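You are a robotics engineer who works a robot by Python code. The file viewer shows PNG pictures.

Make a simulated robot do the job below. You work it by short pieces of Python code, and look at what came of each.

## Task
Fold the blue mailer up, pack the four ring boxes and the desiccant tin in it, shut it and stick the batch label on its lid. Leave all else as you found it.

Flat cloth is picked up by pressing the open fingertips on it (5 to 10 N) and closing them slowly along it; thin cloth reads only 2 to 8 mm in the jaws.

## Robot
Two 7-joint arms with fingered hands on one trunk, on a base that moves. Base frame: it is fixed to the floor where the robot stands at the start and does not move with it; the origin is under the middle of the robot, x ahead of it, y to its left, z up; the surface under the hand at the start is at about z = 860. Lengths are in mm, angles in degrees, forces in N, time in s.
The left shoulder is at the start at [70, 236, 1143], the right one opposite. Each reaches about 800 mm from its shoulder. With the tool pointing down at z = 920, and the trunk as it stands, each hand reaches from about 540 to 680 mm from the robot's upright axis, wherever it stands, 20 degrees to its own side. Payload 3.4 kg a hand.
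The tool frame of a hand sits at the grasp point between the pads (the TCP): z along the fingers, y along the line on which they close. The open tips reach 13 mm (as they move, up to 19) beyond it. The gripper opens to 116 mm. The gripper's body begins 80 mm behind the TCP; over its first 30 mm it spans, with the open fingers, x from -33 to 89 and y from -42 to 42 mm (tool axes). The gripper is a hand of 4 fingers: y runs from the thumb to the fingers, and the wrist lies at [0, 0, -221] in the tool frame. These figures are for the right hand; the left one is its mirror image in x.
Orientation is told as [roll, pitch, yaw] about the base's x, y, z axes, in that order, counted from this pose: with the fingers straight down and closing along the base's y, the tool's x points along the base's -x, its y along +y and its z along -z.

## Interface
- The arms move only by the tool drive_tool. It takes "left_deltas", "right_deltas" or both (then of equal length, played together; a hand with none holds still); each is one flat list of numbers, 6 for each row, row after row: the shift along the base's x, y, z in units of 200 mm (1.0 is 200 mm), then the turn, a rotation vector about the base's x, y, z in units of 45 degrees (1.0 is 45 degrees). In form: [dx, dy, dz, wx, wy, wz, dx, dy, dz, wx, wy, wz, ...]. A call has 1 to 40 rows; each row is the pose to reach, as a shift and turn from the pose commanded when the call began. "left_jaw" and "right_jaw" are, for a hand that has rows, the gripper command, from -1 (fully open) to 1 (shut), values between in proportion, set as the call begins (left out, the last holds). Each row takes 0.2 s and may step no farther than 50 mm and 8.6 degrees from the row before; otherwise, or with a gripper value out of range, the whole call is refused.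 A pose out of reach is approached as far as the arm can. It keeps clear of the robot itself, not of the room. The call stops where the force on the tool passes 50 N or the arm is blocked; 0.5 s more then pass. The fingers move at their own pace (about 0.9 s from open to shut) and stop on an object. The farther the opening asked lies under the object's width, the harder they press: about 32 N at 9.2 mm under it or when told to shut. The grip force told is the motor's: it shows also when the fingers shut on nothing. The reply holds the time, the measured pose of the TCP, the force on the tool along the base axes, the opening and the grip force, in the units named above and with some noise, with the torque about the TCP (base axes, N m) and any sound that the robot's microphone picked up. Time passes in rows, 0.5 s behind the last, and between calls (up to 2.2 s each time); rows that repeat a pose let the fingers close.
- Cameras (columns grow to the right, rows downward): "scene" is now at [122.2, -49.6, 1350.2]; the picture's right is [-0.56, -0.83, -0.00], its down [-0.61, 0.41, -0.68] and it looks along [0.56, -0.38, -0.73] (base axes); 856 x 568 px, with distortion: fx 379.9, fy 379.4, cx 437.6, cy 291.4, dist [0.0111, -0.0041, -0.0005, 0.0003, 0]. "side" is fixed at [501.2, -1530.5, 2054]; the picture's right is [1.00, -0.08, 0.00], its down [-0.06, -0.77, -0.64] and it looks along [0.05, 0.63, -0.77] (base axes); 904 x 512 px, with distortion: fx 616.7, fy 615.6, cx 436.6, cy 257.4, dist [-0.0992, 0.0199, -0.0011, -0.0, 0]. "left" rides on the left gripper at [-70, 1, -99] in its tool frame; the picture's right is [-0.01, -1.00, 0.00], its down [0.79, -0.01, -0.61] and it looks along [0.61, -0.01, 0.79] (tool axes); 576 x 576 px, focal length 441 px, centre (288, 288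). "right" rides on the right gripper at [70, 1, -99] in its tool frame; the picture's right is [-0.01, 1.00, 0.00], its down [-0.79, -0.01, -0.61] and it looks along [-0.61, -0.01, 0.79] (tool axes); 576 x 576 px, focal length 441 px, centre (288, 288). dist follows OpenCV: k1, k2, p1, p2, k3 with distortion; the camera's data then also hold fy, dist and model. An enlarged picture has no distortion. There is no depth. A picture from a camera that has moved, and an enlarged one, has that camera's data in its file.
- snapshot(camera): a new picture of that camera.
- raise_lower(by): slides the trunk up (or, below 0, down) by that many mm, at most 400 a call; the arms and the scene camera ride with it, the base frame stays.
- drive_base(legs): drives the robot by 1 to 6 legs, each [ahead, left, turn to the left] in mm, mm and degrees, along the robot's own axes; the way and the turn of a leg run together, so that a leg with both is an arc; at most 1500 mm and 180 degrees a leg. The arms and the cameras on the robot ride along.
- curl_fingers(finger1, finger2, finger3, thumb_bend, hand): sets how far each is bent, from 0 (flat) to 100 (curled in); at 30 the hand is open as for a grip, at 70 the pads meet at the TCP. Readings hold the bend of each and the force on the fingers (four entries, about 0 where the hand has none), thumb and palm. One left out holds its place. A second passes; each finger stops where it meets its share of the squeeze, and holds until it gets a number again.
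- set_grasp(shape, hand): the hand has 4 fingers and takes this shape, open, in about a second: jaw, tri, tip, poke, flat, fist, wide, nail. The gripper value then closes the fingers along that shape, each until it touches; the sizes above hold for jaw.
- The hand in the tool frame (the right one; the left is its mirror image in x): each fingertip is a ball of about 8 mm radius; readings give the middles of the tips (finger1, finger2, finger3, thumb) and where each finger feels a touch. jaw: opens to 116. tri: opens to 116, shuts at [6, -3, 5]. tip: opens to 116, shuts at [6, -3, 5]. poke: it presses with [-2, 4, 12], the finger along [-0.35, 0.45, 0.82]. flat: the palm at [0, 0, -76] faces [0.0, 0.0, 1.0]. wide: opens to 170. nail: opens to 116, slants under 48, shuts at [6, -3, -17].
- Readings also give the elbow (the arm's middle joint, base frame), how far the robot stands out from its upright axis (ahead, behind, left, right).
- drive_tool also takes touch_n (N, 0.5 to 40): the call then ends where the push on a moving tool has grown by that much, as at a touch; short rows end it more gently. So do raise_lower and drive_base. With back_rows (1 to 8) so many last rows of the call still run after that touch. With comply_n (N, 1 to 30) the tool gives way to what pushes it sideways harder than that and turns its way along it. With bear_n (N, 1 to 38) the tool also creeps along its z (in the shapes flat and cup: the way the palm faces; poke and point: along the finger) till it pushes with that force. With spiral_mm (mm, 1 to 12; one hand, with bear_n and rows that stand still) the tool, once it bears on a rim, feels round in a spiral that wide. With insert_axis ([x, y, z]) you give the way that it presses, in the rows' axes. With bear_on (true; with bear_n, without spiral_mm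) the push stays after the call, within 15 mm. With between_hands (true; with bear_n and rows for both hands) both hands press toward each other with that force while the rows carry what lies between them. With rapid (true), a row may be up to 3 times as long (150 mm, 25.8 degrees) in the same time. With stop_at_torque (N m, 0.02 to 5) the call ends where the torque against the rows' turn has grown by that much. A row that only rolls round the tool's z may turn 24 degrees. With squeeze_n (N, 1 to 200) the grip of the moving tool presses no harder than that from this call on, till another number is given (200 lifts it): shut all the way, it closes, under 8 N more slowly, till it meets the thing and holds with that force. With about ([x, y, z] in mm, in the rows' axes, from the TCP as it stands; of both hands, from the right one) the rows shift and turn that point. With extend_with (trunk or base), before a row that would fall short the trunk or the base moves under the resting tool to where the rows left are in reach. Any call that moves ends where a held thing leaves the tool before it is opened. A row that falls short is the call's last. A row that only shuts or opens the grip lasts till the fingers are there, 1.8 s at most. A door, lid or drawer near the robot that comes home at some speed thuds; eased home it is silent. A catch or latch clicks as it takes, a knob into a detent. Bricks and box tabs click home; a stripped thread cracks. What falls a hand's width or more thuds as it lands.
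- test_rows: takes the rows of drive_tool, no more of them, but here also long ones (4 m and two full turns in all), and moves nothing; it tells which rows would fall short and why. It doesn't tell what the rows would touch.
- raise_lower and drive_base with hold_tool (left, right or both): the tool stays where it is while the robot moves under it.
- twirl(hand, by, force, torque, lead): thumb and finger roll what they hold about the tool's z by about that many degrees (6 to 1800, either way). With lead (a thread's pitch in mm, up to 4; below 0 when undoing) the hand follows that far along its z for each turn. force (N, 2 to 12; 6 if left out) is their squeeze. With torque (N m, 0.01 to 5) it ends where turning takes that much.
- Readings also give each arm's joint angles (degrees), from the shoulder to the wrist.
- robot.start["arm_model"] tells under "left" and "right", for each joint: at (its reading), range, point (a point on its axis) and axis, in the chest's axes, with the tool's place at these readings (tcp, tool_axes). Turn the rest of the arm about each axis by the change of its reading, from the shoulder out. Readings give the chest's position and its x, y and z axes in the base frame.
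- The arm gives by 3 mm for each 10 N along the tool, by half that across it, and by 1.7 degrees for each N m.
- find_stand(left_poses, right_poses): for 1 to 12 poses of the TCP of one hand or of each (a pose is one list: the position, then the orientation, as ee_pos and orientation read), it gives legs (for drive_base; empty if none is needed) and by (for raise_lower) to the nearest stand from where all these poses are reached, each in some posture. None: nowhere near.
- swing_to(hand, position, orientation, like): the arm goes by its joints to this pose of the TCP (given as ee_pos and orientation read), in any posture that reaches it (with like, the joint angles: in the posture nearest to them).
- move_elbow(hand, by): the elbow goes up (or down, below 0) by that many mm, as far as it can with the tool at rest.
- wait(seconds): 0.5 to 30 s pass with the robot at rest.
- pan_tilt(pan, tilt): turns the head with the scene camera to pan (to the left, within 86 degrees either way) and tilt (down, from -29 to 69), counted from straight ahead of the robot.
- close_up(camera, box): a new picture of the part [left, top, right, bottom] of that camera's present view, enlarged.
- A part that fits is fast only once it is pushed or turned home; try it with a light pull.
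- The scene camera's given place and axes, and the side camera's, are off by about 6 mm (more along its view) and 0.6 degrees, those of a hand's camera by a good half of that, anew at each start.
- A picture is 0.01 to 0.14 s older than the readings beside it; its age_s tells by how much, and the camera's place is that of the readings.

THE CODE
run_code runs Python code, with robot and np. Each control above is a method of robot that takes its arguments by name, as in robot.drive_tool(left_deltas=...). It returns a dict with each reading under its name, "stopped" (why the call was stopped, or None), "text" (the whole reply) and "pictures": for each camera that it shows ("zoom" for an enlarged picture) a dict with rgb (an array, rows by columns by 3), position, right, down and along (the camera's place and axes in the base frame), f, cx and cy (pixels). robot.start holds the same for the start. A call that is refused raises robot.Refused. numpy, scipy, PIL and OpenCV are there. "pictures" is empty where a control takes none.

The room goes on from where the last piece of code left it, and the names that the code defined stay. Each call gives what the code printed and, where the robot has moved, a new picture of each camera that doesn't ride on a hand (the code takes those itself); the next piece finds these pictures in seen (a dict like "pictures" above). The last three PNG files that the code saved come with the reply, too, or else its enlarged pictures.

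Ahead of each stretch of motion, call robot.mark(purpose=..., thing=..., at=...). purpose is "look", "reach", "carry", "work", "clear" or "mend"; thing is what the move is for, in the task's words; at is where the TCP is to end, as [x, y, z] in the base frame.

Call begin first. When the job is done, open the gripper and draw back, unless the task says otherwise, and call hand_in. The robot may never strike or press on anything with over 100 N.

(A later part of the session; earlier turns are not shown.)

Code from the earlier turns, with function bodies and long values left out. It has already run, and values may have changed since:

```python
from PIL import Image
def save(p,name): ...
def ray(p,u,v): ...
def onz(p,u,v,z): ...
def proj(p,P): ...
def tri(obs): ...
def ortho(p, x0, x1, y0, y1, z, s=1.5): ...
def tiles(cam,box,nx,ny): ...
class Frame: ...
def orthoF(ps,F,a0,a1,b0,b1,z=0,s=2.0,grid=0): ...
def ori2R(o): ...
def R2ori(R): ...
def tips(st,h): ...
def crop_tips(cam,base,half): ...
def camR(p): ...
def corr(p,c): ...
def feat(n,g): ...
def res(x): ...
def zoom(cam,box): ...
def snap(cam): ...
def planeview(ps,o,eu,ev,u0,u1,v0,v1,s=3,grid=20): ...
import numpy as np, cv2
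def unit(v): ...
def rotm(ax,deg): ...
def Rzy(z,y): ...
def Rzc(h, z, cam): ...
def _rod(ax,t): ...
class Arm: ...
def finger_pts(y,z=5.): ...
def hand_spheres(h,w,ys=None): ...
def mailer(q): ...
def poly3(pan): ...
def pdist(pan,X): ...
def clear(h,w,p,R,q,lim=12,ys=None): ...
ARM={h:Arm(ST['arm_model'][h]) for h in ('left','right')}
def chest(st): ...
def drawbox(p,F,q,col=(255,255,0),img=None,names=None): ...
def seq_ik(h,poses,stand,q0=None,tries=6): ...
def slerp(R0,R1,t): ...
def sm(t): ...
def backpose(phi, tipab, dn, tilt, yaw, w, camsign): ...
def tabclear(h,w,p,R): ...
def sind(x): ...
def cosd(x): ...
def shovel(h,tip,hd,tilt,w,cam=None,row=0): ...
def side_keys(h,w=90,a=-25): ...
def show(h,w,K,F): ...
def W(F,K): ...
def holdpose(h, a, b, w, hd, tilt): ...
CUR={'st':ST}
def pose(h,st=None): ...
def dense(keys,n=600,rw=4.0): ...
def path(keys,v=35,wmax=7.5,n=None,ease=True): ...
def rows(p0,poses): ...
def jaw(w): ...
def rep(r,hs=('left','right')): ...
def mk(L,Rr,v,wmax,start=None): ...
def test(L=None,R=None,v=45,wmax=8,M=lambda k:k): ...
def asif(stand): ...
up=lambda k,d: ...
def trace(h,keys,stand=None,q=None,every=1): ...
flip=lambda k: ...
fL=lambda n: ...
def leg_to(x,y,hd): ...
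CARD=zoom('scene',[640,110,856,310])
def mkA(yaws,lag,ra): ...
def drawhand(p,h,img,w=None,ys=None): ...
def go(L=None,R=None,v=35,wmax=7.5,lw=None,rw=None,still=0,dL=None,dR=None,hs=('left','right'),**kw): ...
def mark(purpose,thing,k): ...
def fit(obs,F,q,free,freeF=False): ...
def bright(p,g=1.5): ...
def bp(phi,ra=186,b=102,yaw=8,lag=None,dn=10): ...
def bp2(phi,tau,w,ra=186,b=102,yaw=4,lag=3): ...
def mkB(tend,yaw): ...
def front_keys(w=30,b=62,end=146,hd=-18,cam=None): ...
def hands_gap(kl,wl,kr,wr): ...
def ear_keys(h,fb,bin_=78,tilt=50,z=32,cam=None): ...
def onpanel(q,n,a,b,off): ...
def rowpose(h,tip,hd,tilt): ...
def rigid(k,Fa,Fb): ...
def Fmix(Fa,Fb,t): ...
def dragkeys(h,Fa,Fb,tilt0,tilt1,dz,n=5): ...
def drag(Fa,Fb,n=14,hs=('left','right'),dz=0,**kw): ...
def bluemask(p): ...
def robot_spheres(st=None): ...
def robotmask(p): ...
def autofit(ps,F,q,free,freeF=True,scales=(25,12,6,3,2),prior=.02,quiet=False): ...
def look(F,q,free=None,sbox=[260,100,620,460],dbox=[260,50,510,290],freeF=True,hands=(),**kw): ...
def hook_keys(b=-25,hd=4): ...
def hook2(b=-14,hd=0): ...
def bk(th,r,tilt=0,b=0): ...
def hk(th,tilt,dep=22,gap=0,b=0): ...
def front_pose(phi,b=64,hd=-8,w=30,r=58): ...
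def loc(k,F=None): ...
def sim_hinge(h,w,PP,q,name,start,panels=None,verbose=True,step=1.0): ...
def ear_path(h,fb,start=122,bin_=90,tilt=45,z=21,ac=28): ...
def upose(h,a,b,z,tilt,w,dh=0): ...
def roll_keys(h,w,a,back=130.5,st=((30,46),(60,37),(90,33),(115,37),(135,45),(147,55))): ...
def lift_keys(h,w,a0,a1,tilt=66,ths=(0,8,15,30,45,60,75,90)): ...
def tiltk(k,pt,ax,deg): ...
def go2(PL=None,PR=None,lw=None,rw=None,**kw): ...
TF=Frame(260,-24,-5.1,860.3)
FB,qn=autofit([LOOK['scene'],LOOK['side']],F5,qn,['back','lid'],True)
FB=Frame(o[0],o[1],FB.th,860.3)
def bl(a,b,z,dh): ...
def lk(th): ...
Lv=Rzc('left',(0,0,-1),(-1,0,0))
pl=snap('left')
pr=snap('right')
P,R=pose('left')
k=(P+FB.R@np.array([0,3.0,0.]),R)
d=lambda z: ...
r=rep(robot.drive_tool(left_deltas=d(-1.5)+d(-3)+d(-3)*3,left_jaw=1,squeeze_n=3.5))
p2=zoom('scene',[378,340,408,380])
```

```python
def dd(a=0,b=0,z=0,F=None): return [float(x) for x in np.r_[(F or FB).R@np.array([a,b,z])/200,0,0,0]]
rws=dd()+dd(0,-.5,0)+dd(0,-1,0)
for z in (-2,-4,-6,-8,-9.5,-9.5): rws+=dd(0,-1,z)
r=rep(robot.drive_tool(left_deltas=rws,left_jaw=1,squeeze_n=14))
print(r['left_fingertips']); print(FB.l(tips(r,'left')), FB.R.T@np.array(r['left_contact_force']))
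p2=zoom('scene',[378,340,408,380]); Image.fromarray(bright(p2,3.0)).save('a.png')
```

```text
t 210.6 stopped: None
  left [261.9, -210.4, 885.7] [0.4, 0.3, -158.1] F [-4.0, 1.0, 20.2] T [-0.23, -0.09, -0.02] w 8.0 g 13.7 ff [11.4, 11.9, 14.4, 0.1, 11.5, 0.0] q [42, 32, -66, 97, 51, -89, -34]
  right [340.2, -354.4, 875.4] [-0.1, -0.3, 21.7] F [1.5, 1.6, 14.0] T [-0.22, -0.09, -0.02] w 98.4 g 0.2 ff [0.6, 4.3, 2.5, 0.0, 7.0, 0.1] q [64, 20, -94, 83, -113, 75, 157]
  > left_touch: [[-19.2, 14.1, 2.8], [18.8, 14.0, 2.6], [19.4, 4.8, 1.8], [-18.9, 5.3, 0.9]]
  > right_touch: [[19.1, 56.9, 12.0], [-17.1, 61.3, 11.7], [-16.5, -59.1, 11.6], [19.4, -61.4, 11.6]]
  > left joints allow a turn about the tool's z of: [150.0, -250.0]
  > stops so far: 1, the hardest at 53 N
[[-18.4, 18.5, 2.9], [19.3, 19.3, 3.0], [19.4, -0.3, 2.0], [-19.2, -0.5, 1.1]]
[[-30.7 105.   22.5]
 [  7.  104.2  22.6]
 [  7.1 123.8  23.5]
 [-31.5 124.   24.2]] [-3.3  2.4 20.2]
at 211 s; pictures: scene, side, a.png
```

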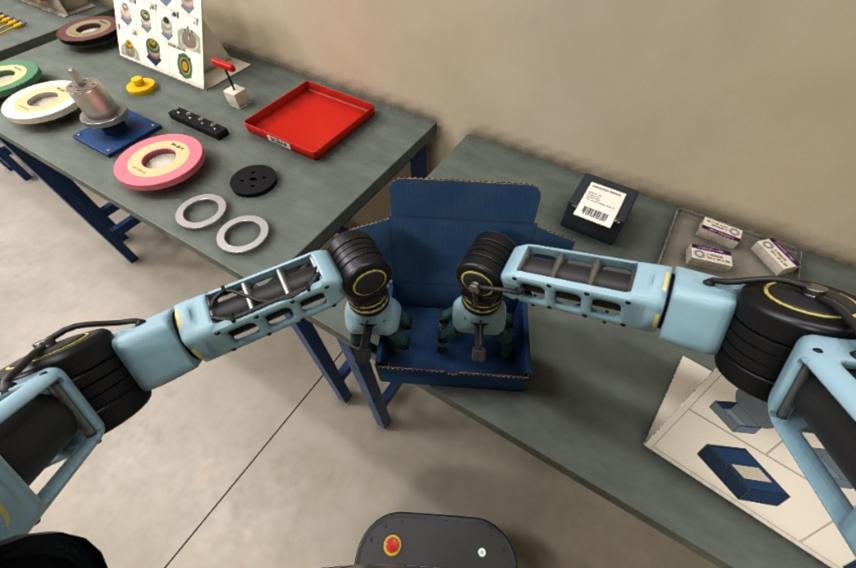

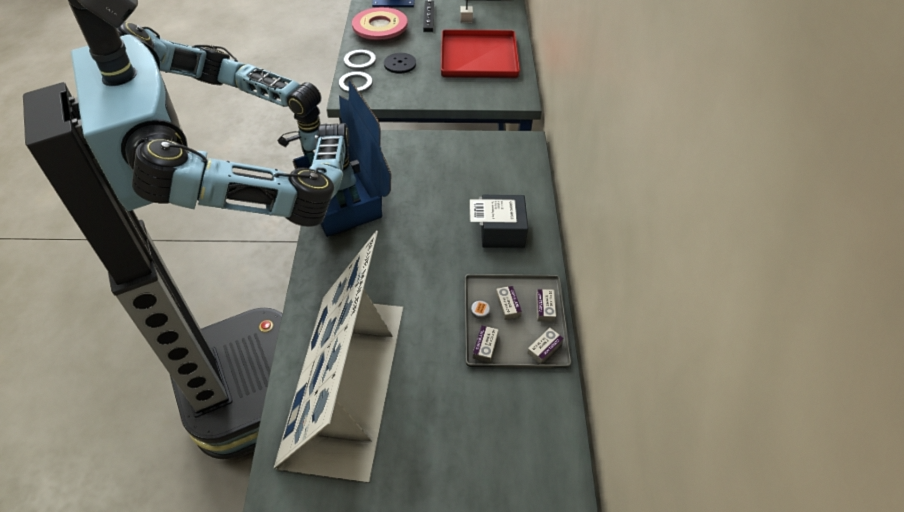

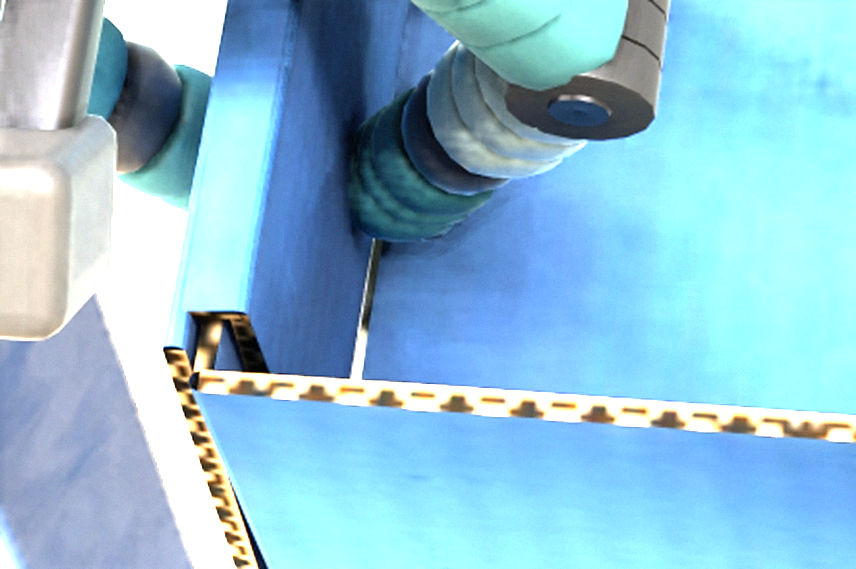

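```python
p1=zoom('left',[236,0,376,140]); Image.fromarray(bright(p1,2.2)).save('a.png')
p2=zoom('scene',[368,352,398,378]); Image.fromarray(bright(p2,2.6)).save('b.png')
p3=zoom('scene',[505,358,535,384]); Image.fromarray(bright(p3,2.6)).save('c.png')
```

```text
at 211 s; pictures: a.png, b.png, c.png
```

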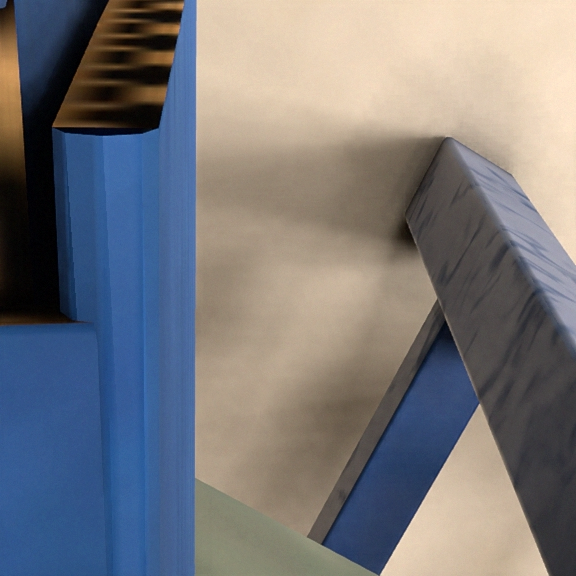

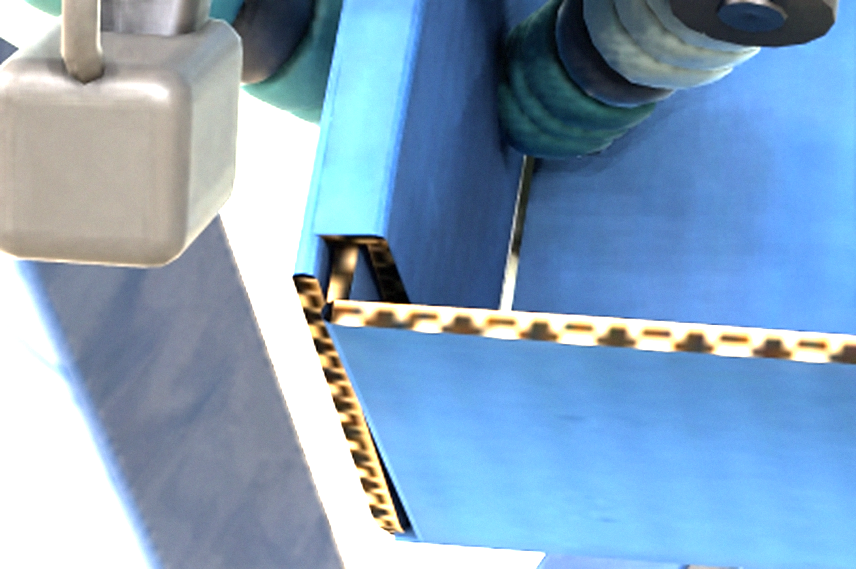

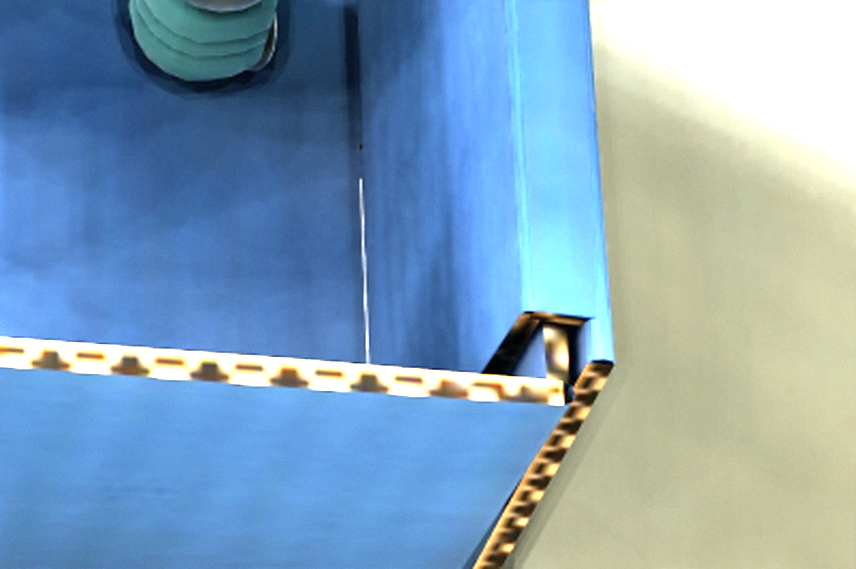

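```python
k0=loc(pose('left')); print(k0[0])
b0=k0[0][1]
K=[(np.array([-12,b0,45.]),Lv),(np.array([-8,b0+1,88.]),Lv),(np.array([-2,b0+8,104.]),Lv),(np.array([0,113+25,100.]),Lv)]
mark('work','top of the left inner wall of the blue mailer',W(FB,K)[-1])
r=go(L=W(FB,K),v=22,lw=34,hs=('left',))
print(FB.l(tips(r,'left')))
p2=zoom('scene',[360,310,420,385]); Image.fromarray(bright(p2,2.6)).save('b.png')
pl=snap('left'); Image.fromarray(bright(pl,2.2)).save('a.png')
```

```text
[-12.3 123.6  25.4]
rows 6
t 213.0 stopped: None
  left [266.5, -191.9, 950.3] [-0.6, -0.3, -158.1] F [-1.1, 1.0, 0.3] T [0.0, 0.01, -0.01] w 34.7 g 0.0 ff [0.0, 0.1, 0.0, 0.2, 0.0, 0.0] q [47, 34, -62, 102, 56, -98, -34]
  > right_touch: [-, [-16.9, 55.8, 13.3], [-17.4, -58.1, 11.7], [19.1, -59.0, 12.0]]
  > left joints allow a turn about the tool's z of: [140.0, -220.0]
  > stops so far: 1, the hardest at 53 N
[[-19.5 113.9  85.1]
 [ 17.3 114.1  85.6]
 [ 18.3 164.   84.8]
 [-20.  163.5  85.8]]
at 213 s; pictures: scene, side, b.png, a.png
```

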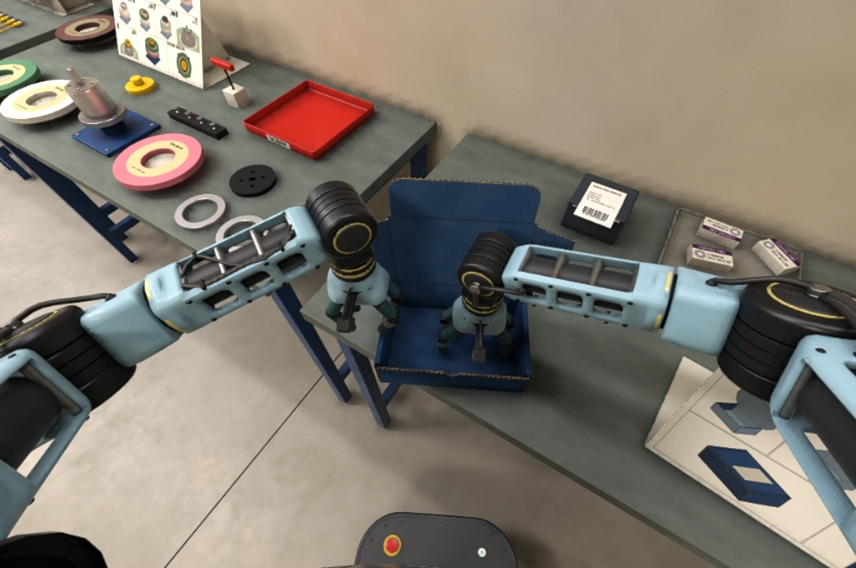

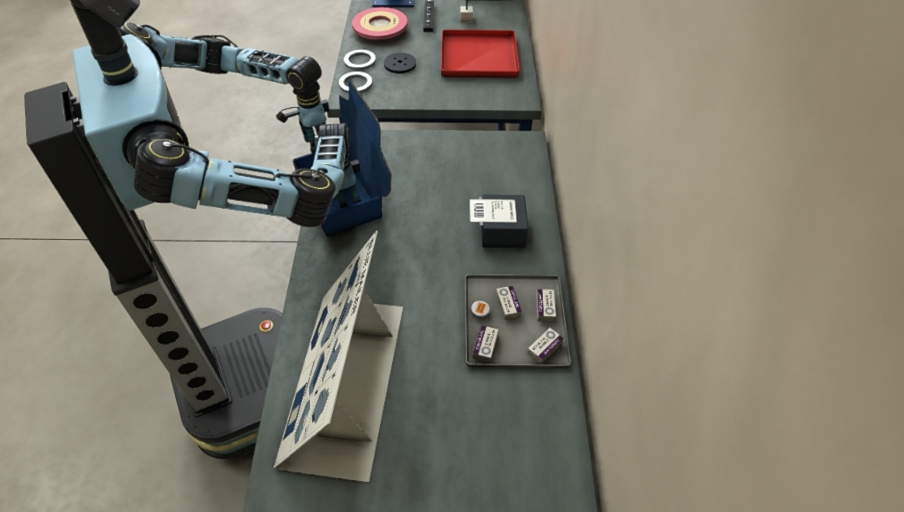

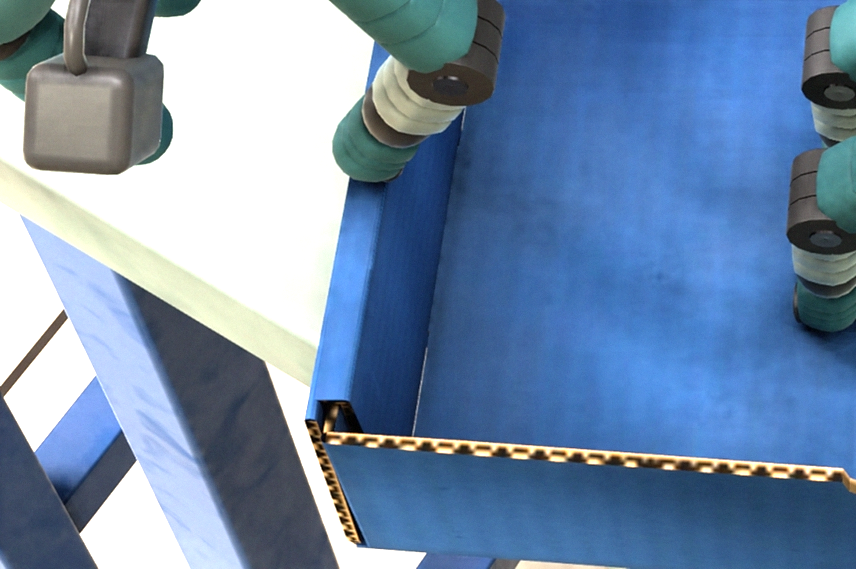

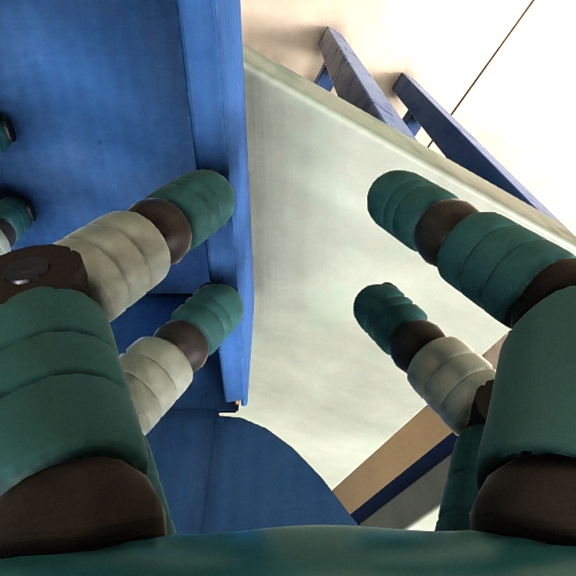

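```python
P,R=pose('left')
r=go(L=[(P+FB.R@np.array([0,-0.5,-14]),R)],v=2.5,touch_n=14)
print(FB.l(tips(r,'left')))
p2=zoom('scene',[360,310,420,385]); Image.fromarray(bright(p2,2.6)).save('b.png')
```

```text
rows 8
t 214.7 stopped: stopped in row 6 (left hand): the force on the tool changed by as much as was asked; the commanded pose now lies on the row's line, as far along as the tool got
  left [267.9, -191.9, 951.0] [0.0, 0.0, -158.1] F [-0.5, 0.6, 4.3] T [-0.1, -0.11, -0.03] w 34.3 g 0.1 ff [0.0, 5.1, 0.0, 0.0, 0.0, 0.0] q [47, 34, -61, 102, 56, -98, -34]
  right [341.1, -353.3, 874.8] [0.2, -0.4, 21.7] F [-1.0, -0.4, 1.1] T [-0.02, 0.01, 0.01] w 95.2 g 0.7 ff [0.1, 0.3, 0.3, 0.0, 0.5, 0.0] q [65, 21, -94, 84, -113, 75, 158]
  > left_touch: [-, [18.6, 26.8, 14.2], -, -]
  > right_touch: [-, -, -, [18.6, -55.0, 12.0]]
  > left joints allow a turn about the tool's z of: [140.0, -220.0]
  > heard: click, click
  > stops so far: 1, the hardest at 53 N
  > stopped in row 6 (left hand): the force on the tool changed by as much as was asked; the commanded pose now lies on the row's line, as far along as the tool got
[[-18.1 113.3  86. ]
 [ 19.1 114.3  86.7]
 [ 19.6 163.4  85.3]
 [-18.7 162.9  86.1]]
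at 215 s; pictures: scene, side, b.png
```

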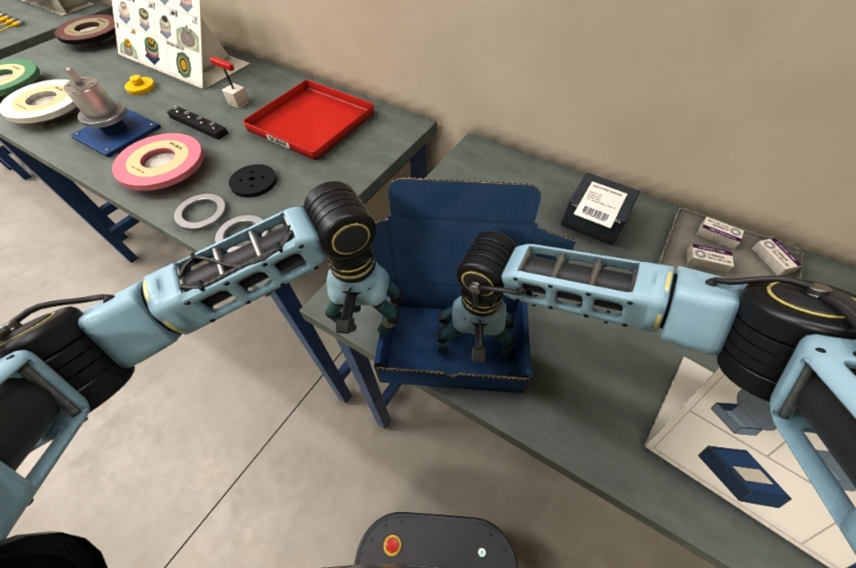

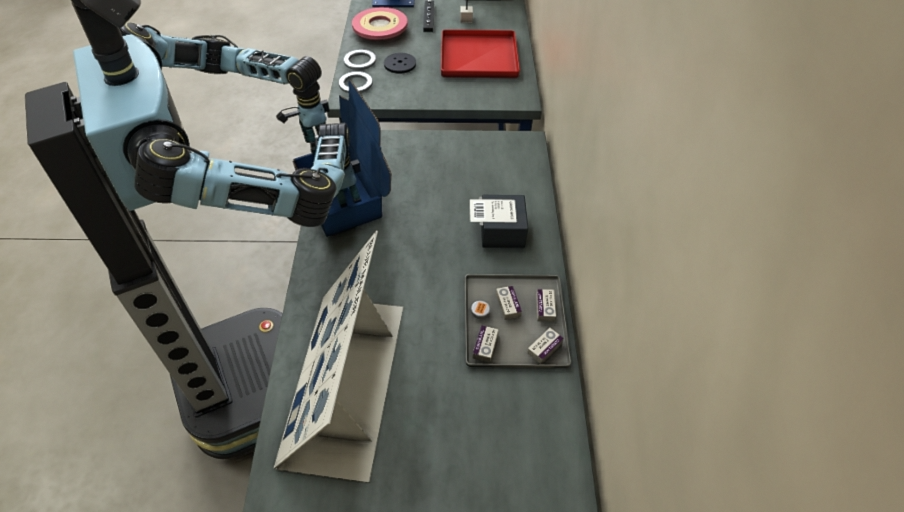

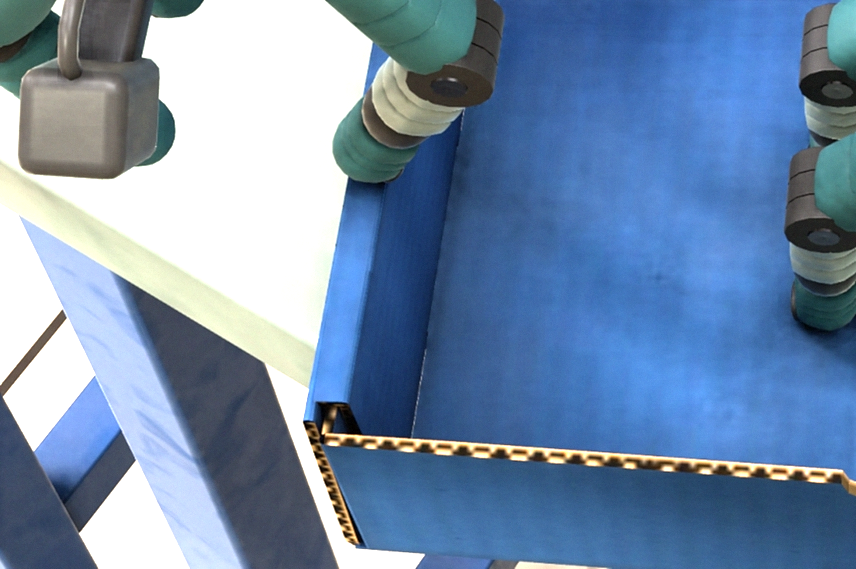

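```python
TS=zoom('scene',[660,190,820,296]); TD=zoom('side',[450,268,590,372])
Image.fromarray(bright(TS,1.3)).save('a.png'); Image.fromarray(bright(TD,1.3)).save('b.png')
Image.fromarray(CARD['rgb'] if isinstance(CARD,dict) else CARD).save('c.png')
print(TS['position'],TD['position'],TS['rgb'].shape,TD['rgb'].shape)
```

```text
[  32.5 -430.6 1490.1] [  504.6 -1529.7  2058. ] (569, 856, 3) (513, 904, 3)
at 215 s; pictures: a.png, b.png, c.png
```

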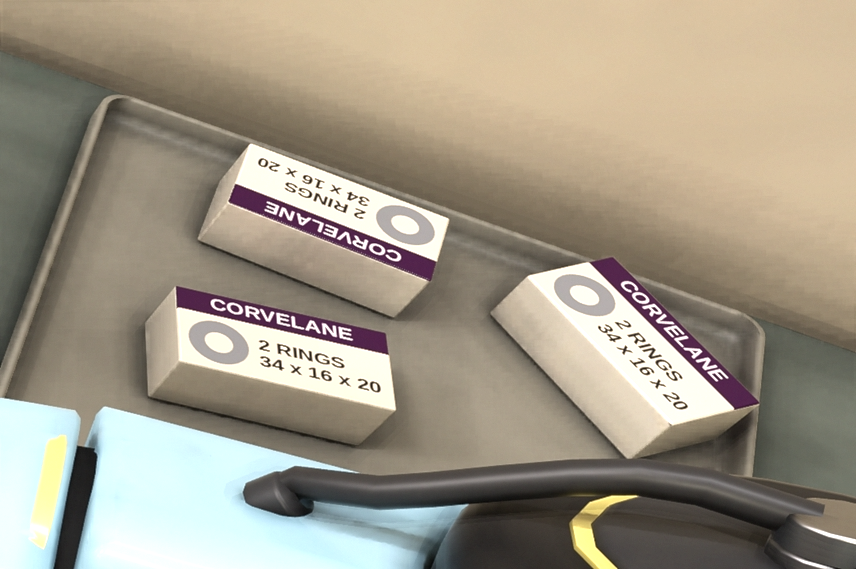

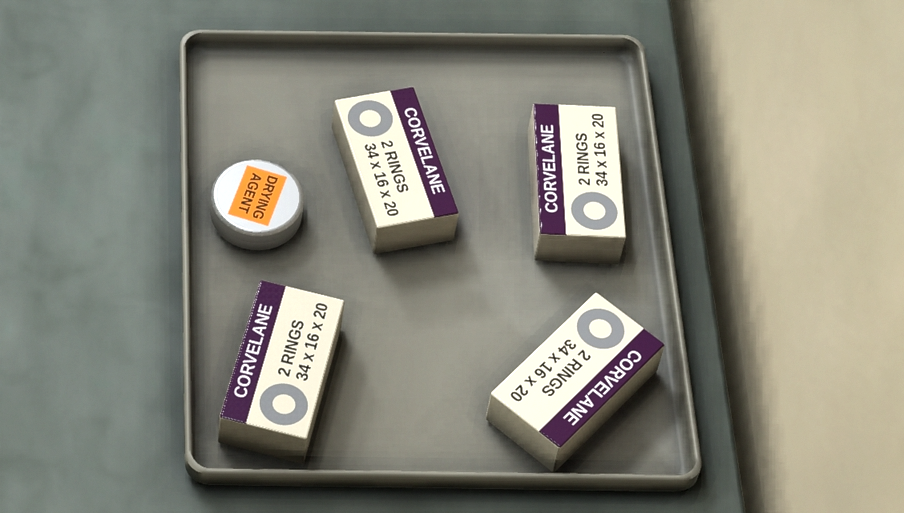

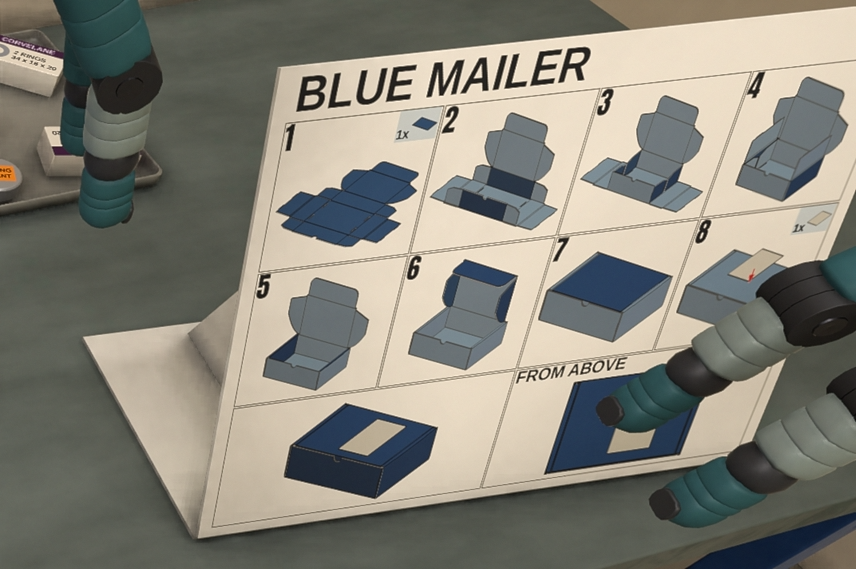

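```python
CO={'A':[((414,87),(177,286)),((458,212),(386,333)),((377,227),(396,410)),((335,100),(177,364))],
'B':[((534,103),(228,203)),((615,107),(249,144)),((625,236),(449,217)),((540,234),(430,281))],
'C':[((596,292),(528,275)),((664,345),(612,257)),((559,447),(758,404)),((491,393),(671,425))]}
for n,c in CO.items():
    X=[tri([(TD,*d),(TS,*s)]) for d,s in c]; P=np.array([x[0] for x in X]); print(n,P.tolist().__repr__()[:0],np.round(P,1).tolist(),[round(float(x[1][0]),1) for x in X],np.linalg.norm(P-np.roll(P,1,0),axis=1))
print('tray corners',tri([(TD,186,33),(TS,0,400)])[0],tri([(TD,640,40),(TS,115,97)]),tri([(TD,698,474),(TS,760,322)]))
# height of a box from its vertical edges in the scene picture
for top,bot,n in (((177,364),(149,396),'A'),((396,410),(356,445),'A'),((228,203),(198,240),'B'),((671,425),(628,458),'C')):
    for zt in (888,892,896):
        T=onz(TS,*top,zt); o,d=ray(TS,*bot); t=((T-o)[:2]@d[:2])/(d[:2]@d[:2]); print(n,zt,round(zt-(o+d*t)[2],1),end='; ')
    print()
```

```text
A  [[743.1, -675.1, 885.8], [752.6, -749.4, 886.2], [713.5, -754.8, 886.2], [703.7, -679.5, 884.5]] [0.8, 0.8, 0.7, 1.4] [39.7 74.9 39.4 75.9]
B  [[799.5, -689.0, 885.5], [838.3, -693.9, 885.4], [828.3, -768.7, 886.6], [789.2, -763.9, 885.5]] [1.0, 0.6, 0.5, 0.5] [75.6 39.2 75.5 39.4]
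C  [[809.0, -797.9, 886.0], [834.7, -827.9, 885.4], [777.3, -876.7, 885.4], [751.8, -847.2, 885.5]] [0.6, 0.5, 0.8, 0.8] [75.6 39.5 75.4 39. ]
tray corners [ 642.9 -625.1  886. ] (array([ 861.9, -645.5,  872.1]), array([1.4, 1.4])) (array([ 839.3, -888.2,  873. ]), array([0.9, 0.9]))
A 888 19.5; A 892 19.4; A 896 19.3; 
A 888 22.6; A 892 22.4; A 896 22.3; 
B 888 21.6; B 892 21.5; B 896 21.3; 
C 888 21.0; C 892 20.9; C 896 20.8;
at 215 s; pictures: none, as the robot has not moved
```

```python
IT={}
def rect(P):
    P=np.array(P); c=P.mean(0); e=[P[1]-P[0]+P[2]-P[3],P[2]-P[1]+P[3]-P[0]]; e=max(e,key=np.linalg.norm); return c,(np.degrees(np.arctan2(e[1],e[0]))+90)%180-90
for n,c in CO.items(): IT[n]=rect([tri([(TD,*d),(TS,*s)])[0] for d,s in c])
IT['D']=rect([onz(TD,u,v,885.7) for u,v in [(261,281),(344,299),(307,438),(222,417)]])
IT['T']=(onz(TD,257,197,878.5),0); print('tin dia',np.linalg.norm(onz(TD,212,197,878.5)-onz(TD,302,197,878.5)))
for n,(c,a) in IT.items(): print(n,c,round(a,1),'TF',TF.l(c),round(a+5.1,1))
TRAY=np.array([onz(TD,u,v,872.5) for u,v in [(183,33),(643,38),(701,478),(187,472)]]); print(TRAY,TF.l(TRAY))
LS=zoom('scene',[550,165,660,250]); LD=zoom('side',[455,185,545,255])
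Image.fromarray(bright(LS,1.3)).save('a.png'); Image.fromarray(bright(LD,1.3)).save('b.png')
pc=zoom('scene',[640,340,856,568]); Image.fromarray(bright(pc,1.2)).save('c.png')
```

```text
tin dia 42.75235442285247
A [ 728.2 -714.7  885.7] -82.6 TF [ 527.8 -646.4   25.4] -77.5
B [ 813.8 -728.9  885.7] 82.3 TF [ 614.3 -652.9   25.4] 87.4
C [ 793.2 -837.5  885.6] 40.5 TF [ 603.4 -762.8   25.3] 45.6
D [ 661.8 -821.2  885.7] 69.7 TF [ 471.1 -758.4   25.4] 74.8
T [ 661.1 -727.8  878.5] 0 TF [ 462.1 -665.4   18.2] 5.1
[[ 636.8 -622.7  872.5]
 [ 864.6 -643.2  872.5]
 [ 841.1 -889.2  872.5]
 [ 613.2 -869.   872.5]] [[ 428.5 -562.8   12.2]
 [ 657.2 -563.    12.2]
 [ 655.7 -810.1   12.2]
 [ 426.9 -810.2   12.2]]
at 215 s; pictures: a.png, b.png, c.png
```

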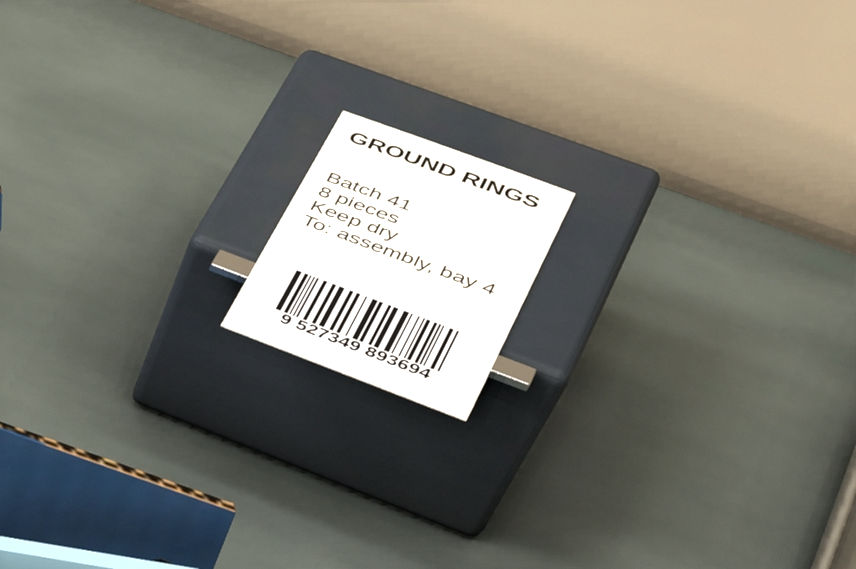

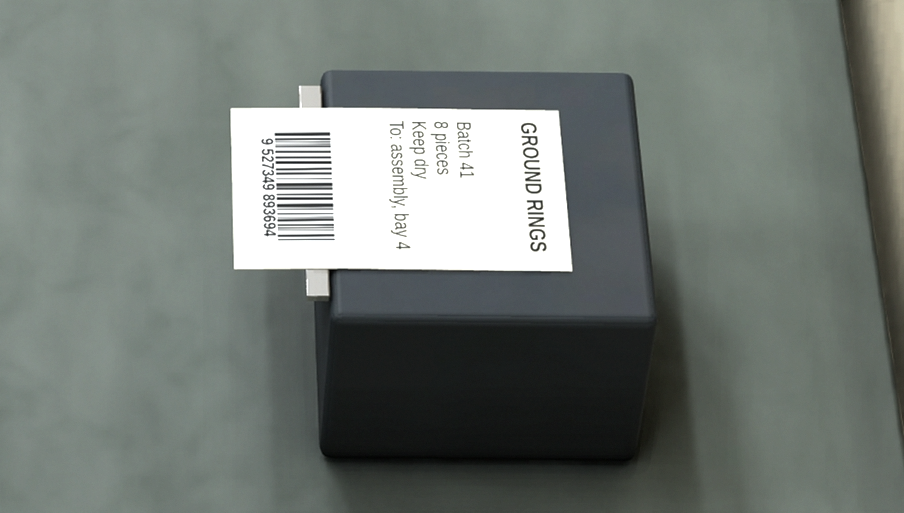

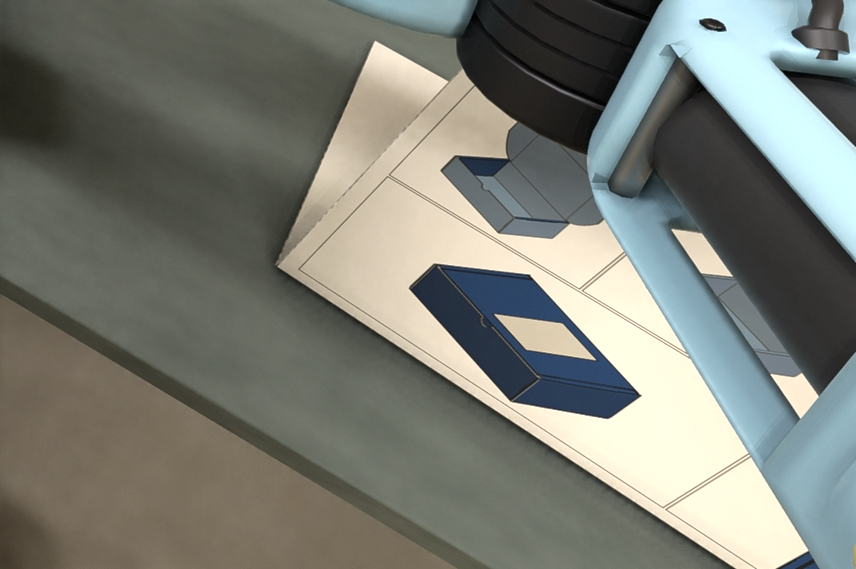

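```python
LC=[((231,108),(220,326)),((233,269),(467,421)),((573,271),(576,194)),((559,111),(343,110))]
LAB=np.array([tri([(LD,*d),(LS,*s)])[0] for d,s in LC]); print(LAB,TF.l(LAB),np.linalg.norm(LAB-np.roll(LAB,1,0),axis=1))
for n,d,s in (('bar L',(299,86),(211,263)),('bar R',(307,295),(528,386)),('top back L',(632,75),(306,50)),('top back R',(655,320),(660,176)),('top front R',(331,320),(566,382)),('bottom front R',(320,455),(480,535))):
    X,e=tri([(LD,*d),(LS,*s)]); print(n,TF.l(X),e)
# label on the card's finished picture: homography of the lid's outline
src=np.float32([(437,265),(530,275),(640,396),(540,377)])  # front-left, back-left, back-right, front-right of the top
H=cv2.getPerspectiveTransform(src,np.float32([(-79.5,121.5),(79.5,121.5),(79.5,-121.5),(-79.5,-121.5)]))
print(cv2.perspectiveTransform(np.float32([[(494,315),(561,323),(594,360),(526,350)]]),H))
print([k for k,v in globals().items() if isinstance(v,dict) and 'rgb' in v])
```

```text
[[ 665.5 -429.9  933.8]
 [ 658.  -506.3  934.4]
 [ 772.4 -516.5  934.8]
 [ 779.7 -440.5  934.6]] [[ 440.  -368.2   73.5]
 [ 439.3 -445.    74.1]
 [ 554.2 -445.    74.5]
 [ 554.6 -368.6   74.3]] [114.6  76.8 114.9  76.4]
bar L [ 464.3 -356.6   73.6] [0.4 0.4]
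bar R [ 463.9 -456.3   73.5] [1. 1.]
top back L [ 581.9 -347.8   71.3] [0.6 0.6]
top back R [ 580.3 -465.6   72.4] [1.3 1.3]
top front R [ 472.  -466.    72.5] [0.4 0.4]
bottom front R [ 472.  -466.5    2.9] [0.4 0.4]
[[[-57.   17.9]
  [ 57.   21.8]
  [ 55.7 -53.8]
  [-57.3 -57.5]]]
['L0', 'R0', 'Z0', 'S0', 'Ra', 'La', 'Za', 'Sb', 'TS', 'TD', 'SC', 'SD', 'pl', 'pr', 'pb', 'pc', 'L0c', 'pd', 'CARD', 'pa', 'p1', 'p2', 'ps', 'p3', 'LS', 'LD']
at 215 s; pictures: none, as the robot has not moved
```

```python
p=zoom('side',[0,0,420,480]); img=np.ascontiguousarray(bright(p,1.5))
x0,y0,h0=CUR['st']['robot x, y, heading']; RB=Frame(x0,y0,h0,0)
def dbox(img,p,F,lo,hi,c):
    C=np.array([[x,y,z] for x in (lo[0],hi[0]) for y in (lo[1],hi[1]) for z in (lo[2],hi[2])],float); uv=proj(p,F.w(C))
    for i in range(8):
        for j in range(i):
            if bin(i^j).count('1')==1: cv2.line(img,tuple(np.int32(uv[i])),tuple(np.int32(uv[j])),c,1)
dbox(img,p,RB,(-160,-60,250),(-40,60,860),(255,255,0)); dbox(img,p,RB,(-70,-120,1130),(110,120,1400),(255,0,0)); dbox(img,p,RB,(-225,-235,60),(225,235,230),(0,255,0))
Image.fromarray(img).save('a.png'); print(img.shape)
print(ARM['right'].pt,ARM['right'].tcp); print(chest(CUR['st']))
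```

```text
(513, 904, 3)
[[  67.3 -167.1    0.6]
 [  67.3 -234.     0.7]
 [  63.9 -312.5   24.2]
 [  83.1 -494.4   87.6]
 [ 179.3 -475.6  113.1]
 [ 361.6 -383.8  143.8]
 [ 361.8 -384.    88.8]] [ 362.4 -384.4  -77.6]
(array([ -92. , -480.7, 1301.3]), array([[ 0.9, -0.4,  0. ],
       [ 0.4,  0.9,  0. ],
       [-0. , -0. ,  1. ]]))
at 215 s; pictures: a.png
```

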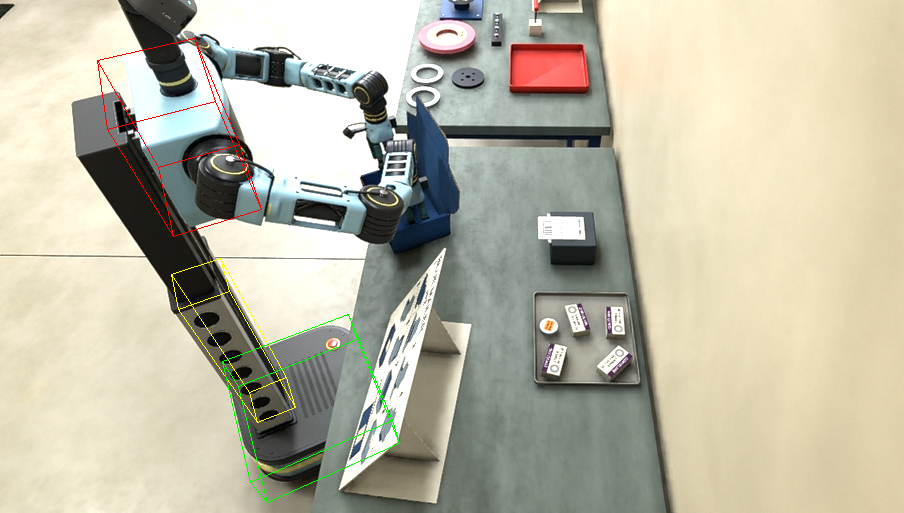

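```python
qn.update(outL=90,inL=180,earFL=90,earBL=90)
FB2,qn=autofit([zoom('scene',[300,150,620,420]),zoom('side',[270,70,450,260])],FB,qn,['back','lid'],True)
def standTF(x,y,hd,dz): o=TF.w(np.array([x,y,0.])); return (o[0],o[1],hd-5.1,dz)
S1=standTF(-62,-450,35,260)
x0,y0,h0=CUR['st']['robot x, y, heading']; R0=Frame(x0,y0,h0,860.3); R1=Frame(S1[0],S1[1],S1[2],860.3)
o=R1.w(R0.l(FB.o)); FG=Frame(o[0],o[1],FB.th+S1[2]-h0,860.3); print('box goal',TF.l(FG.o),FG.th+5.1)
def cardist(X):
    X=TF.l(np.atleast_2d(X)); A=np.array([94.8,0]);B=np.array([240.7,264.7]); P=X[:,[0,2]]; t=np.clip((P-A)@(B-A)/((B-A)@(B-A)),0,1)
    return np.hypot(np.linalg.norm(P-A-t[:,None]*(B-A),axis=1),np.maximum(0,X[:,1]-(-635-15*t)))
def armpts(h,q,stand):
    x,y,hd,dz=stand; Rc=rotm((0,0,1),hd); c=np.array([x,y,1142.5+dz])+Rc@[7.7,-1.7,0]; J=ARM[h].fk(np.array(q,float))[2]@Rc.T+c
    return np.vstack([np.c_[np.linspace(J[1],J[3],10),np.full(10,70)],np.c_[np.linspace(J[3],J[5],10),np.linspace(70,50,10)]])
def armcard(h,q,stand): S=armpts(h,q,stand); return round(float((cardist(S[:,:3])-S[:,3]).min()))
def graspR(ang,tilt_y=0,tilt_x=0):
    """camera toward heading ang (world); tilt_y leans the wrist toward the camera's side, tilt_x toward tool +y"""
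    R=Rzc('right',(0,0,-1),(cosd(ang),sind(ang),0)); return R@rotm((0,1,0),-tilt_y)@rotm((1,0,0),tilt_x)
q0=np.array(CUR['st']['right_joint angles'])
for n,(c,a) in IT.items():
    for ang in ((a,a+180) if n!='T' else (175,85,-95)):
        for tx in (0,):
            k=(c+[0,0,-1],graspR(ang)); sc,out=seq_ik('right',[k],S1,q0,tries=1); q,e,er=out[0]
            print(n,round(ang),np.round(q).astype(int),'err %.0f'%(e+3*er),'card',armcard('right',q,S1))
for a,b,ang in ((10,46,180),(10,-14,180),(0,-68,-90),(0,68,-90),(0,68,90),(0,-68,90)):
    k=(FG.w(np.array([a,b,24.])),graspR(FG.th+ang)); sc,out=seq_ik('right',[k],S1,q0,tries=1); q,e,er=out[0]
    print('place',a,b,ang,np.round(q).astype(int),'err %.0f'%(e+3*er),'card',armcard('right',q,S1))
```

```text
fit [ 320.1 -320.4] 22.1 {'back': 86.8, 'lid': -1.4, 'earBL': 90, 'earBR': 90, 'front': 88, 'earFL': 90, 'earFR': 90, 'outR': 90, 'inR': 180, 'outL': 90, 'inL': 180} median 1.04 n 400
box goal [ 305.4 -198.9    0. ] 34.69261287946321
A -83 [  58   71 -108   74  -87   41   27] err 0 card 154
A 97 [   3   20   26   74 -163   86  171] err 6 card -39
B 82 [  29   30   18   35 -163   74  171] err 33 card 57
B 262 [ 54  53 -99  36 -70  51  15] err 0 card 136
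C 41 [ 138    0  -33    3 -124   42  144] err 1568 card 232
C 221 [ 45  54 -95  20 -55  53  34] err 0 card 118
D 70 [  -5   13   51   82 -163   89  171] err 48 card -56
D 250 [  51   85 -111   81  -81   31   41] err 0 card 129
T 175 [  39   79  -92   89 -102   38  141] err 0 card 121
T 85 [  -7    8   37   90 -163   88  171] err 50 card -51
T -95 [  56   79 -112   89 -100   35   52] err 0 card 127
place 10 46 180 [  54   -7  -95   44 -116   65  148] err 0 card 169
place 10 -14 180 [  54    7  -94   60 -118   66  150] err 0 card 144
place 0 -68 -90 [  64   17 -110   72 -108   57   65] err 0 card 159
place 0 68 -90 [  58  -12 -106   41 -105   61   61] err 0 card 185
place 0 68 90 [  19  -18  -33   60 -163   77  171] err 224 card 133
place 0 -68 90 [   8   -7  -19   81 -163   86  171] err 188 card 74
at 215 s; pictures: 428_zoom.png, 429_zoom.png
```

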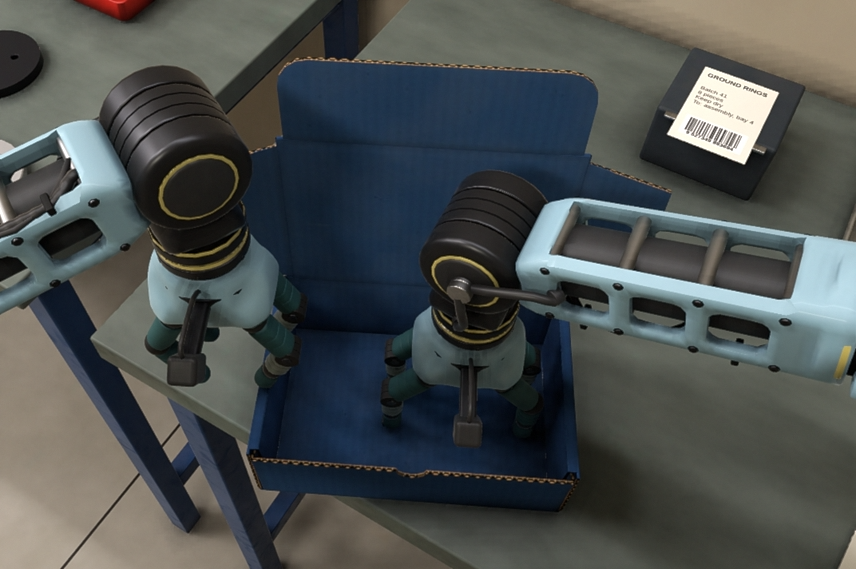

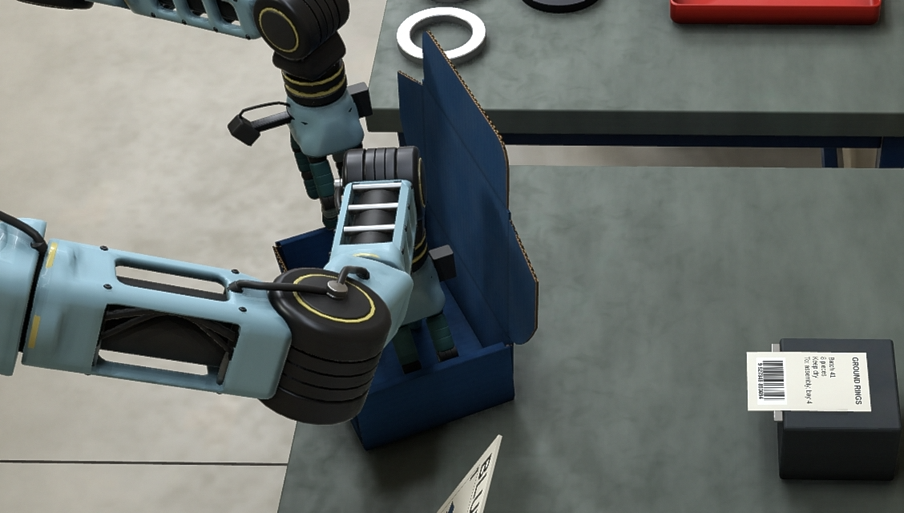

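```python
K=[(np.array([-1,130,97.]),Lv),(np.array([-3,116,92.]),Lv),(np.array([-4,114.5,75.]),Lv),(np.array([-4,114.5,52.]),Lv)]
mark('reach','left wall of the blue mailer',W(FB,K)[-1])
r=go(L=W(FB,K),v=18,hs=('left',))
r=rep(robot.drive_tool(left_deltas=[0.]*6*3,left_jaw=1,squeeze_n=12))
print(r['left_fingertips'],FB.l(tips(r,'left')))
```

```text
rows 6
t 217.1 stopped: None
  left [270.6, -216.1, 910.9] [-0.5, -0.3, -158.2] F [0.3, 0.7, 0.0] T [0.01, 0.02, 0.04] w 34.5 g 0.1 ff [0.0, 0.0, 0.0, 0.0, 0.1, 0.0] q [45, 30, -65, 98, 52, -94, -33]
  > right_touch: [-, [-19.5, 54.2, 12.9], [-18.5, -53.9, 11.5], [19.0, -55.5, 11.3]]
  > left joints allow a turn about the tool's z of: [150.0, -240.0]
  > stops so far: 1, the hardest at 53 N
t 219.0 stopped: None
  left [270.5, -216.3, 910.5] [-0.6, -0.3, -158.2] F [-0.2, 0.0, 0.3] T [0.03, -0.08, -0.07] w 5.7 g 11.9 ff [9.8, 12.0, 10.4, 0.0, 11.2, 0.0] q [45, 30, -65, 98, 52, -94, -33]
  right [340.5, -354.3, 876.2] [0.1, -0.2, 21.7] F [0.0, -0.7, 1.5] T [0.01, 0.01, 0.0] w 95.3 g 0.4 ff [0.3, 0.4, 0.4, 0.0, 0.6, 0.0] q [64, 21, -94, 84, -113, 75, 158]
  > left_touch: [[-18.1, 5.8, 3.5], [18.9, 5.0, 5.2], [18.9, -4.8, 3.9], [-18.4, -4.6, 3.4]]
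  > right_touch: [-, [-19.4, 54.4, 13.1], [-18.8, -53.6, 11.5], [19.0, -54.3, 12.3]]
  > left joints allow a turn about the tool's z of: [150.0, -240.0]
  > stops so far: 1, the hardest at 53 N
[[-18.9, 9.1, 3.4], [19.6, 9.4, 4.3], [19.1, -9.0, 4.3], [-19.0, -10.4, 4.0]] [[-25.5 105.8  46.8]
 [ 13.  105.5  45.7]
 [ 12.6 123.9  45.9]
 [-25.5 125.3  46.4]]
at 219 s; pictures: scene, side
```

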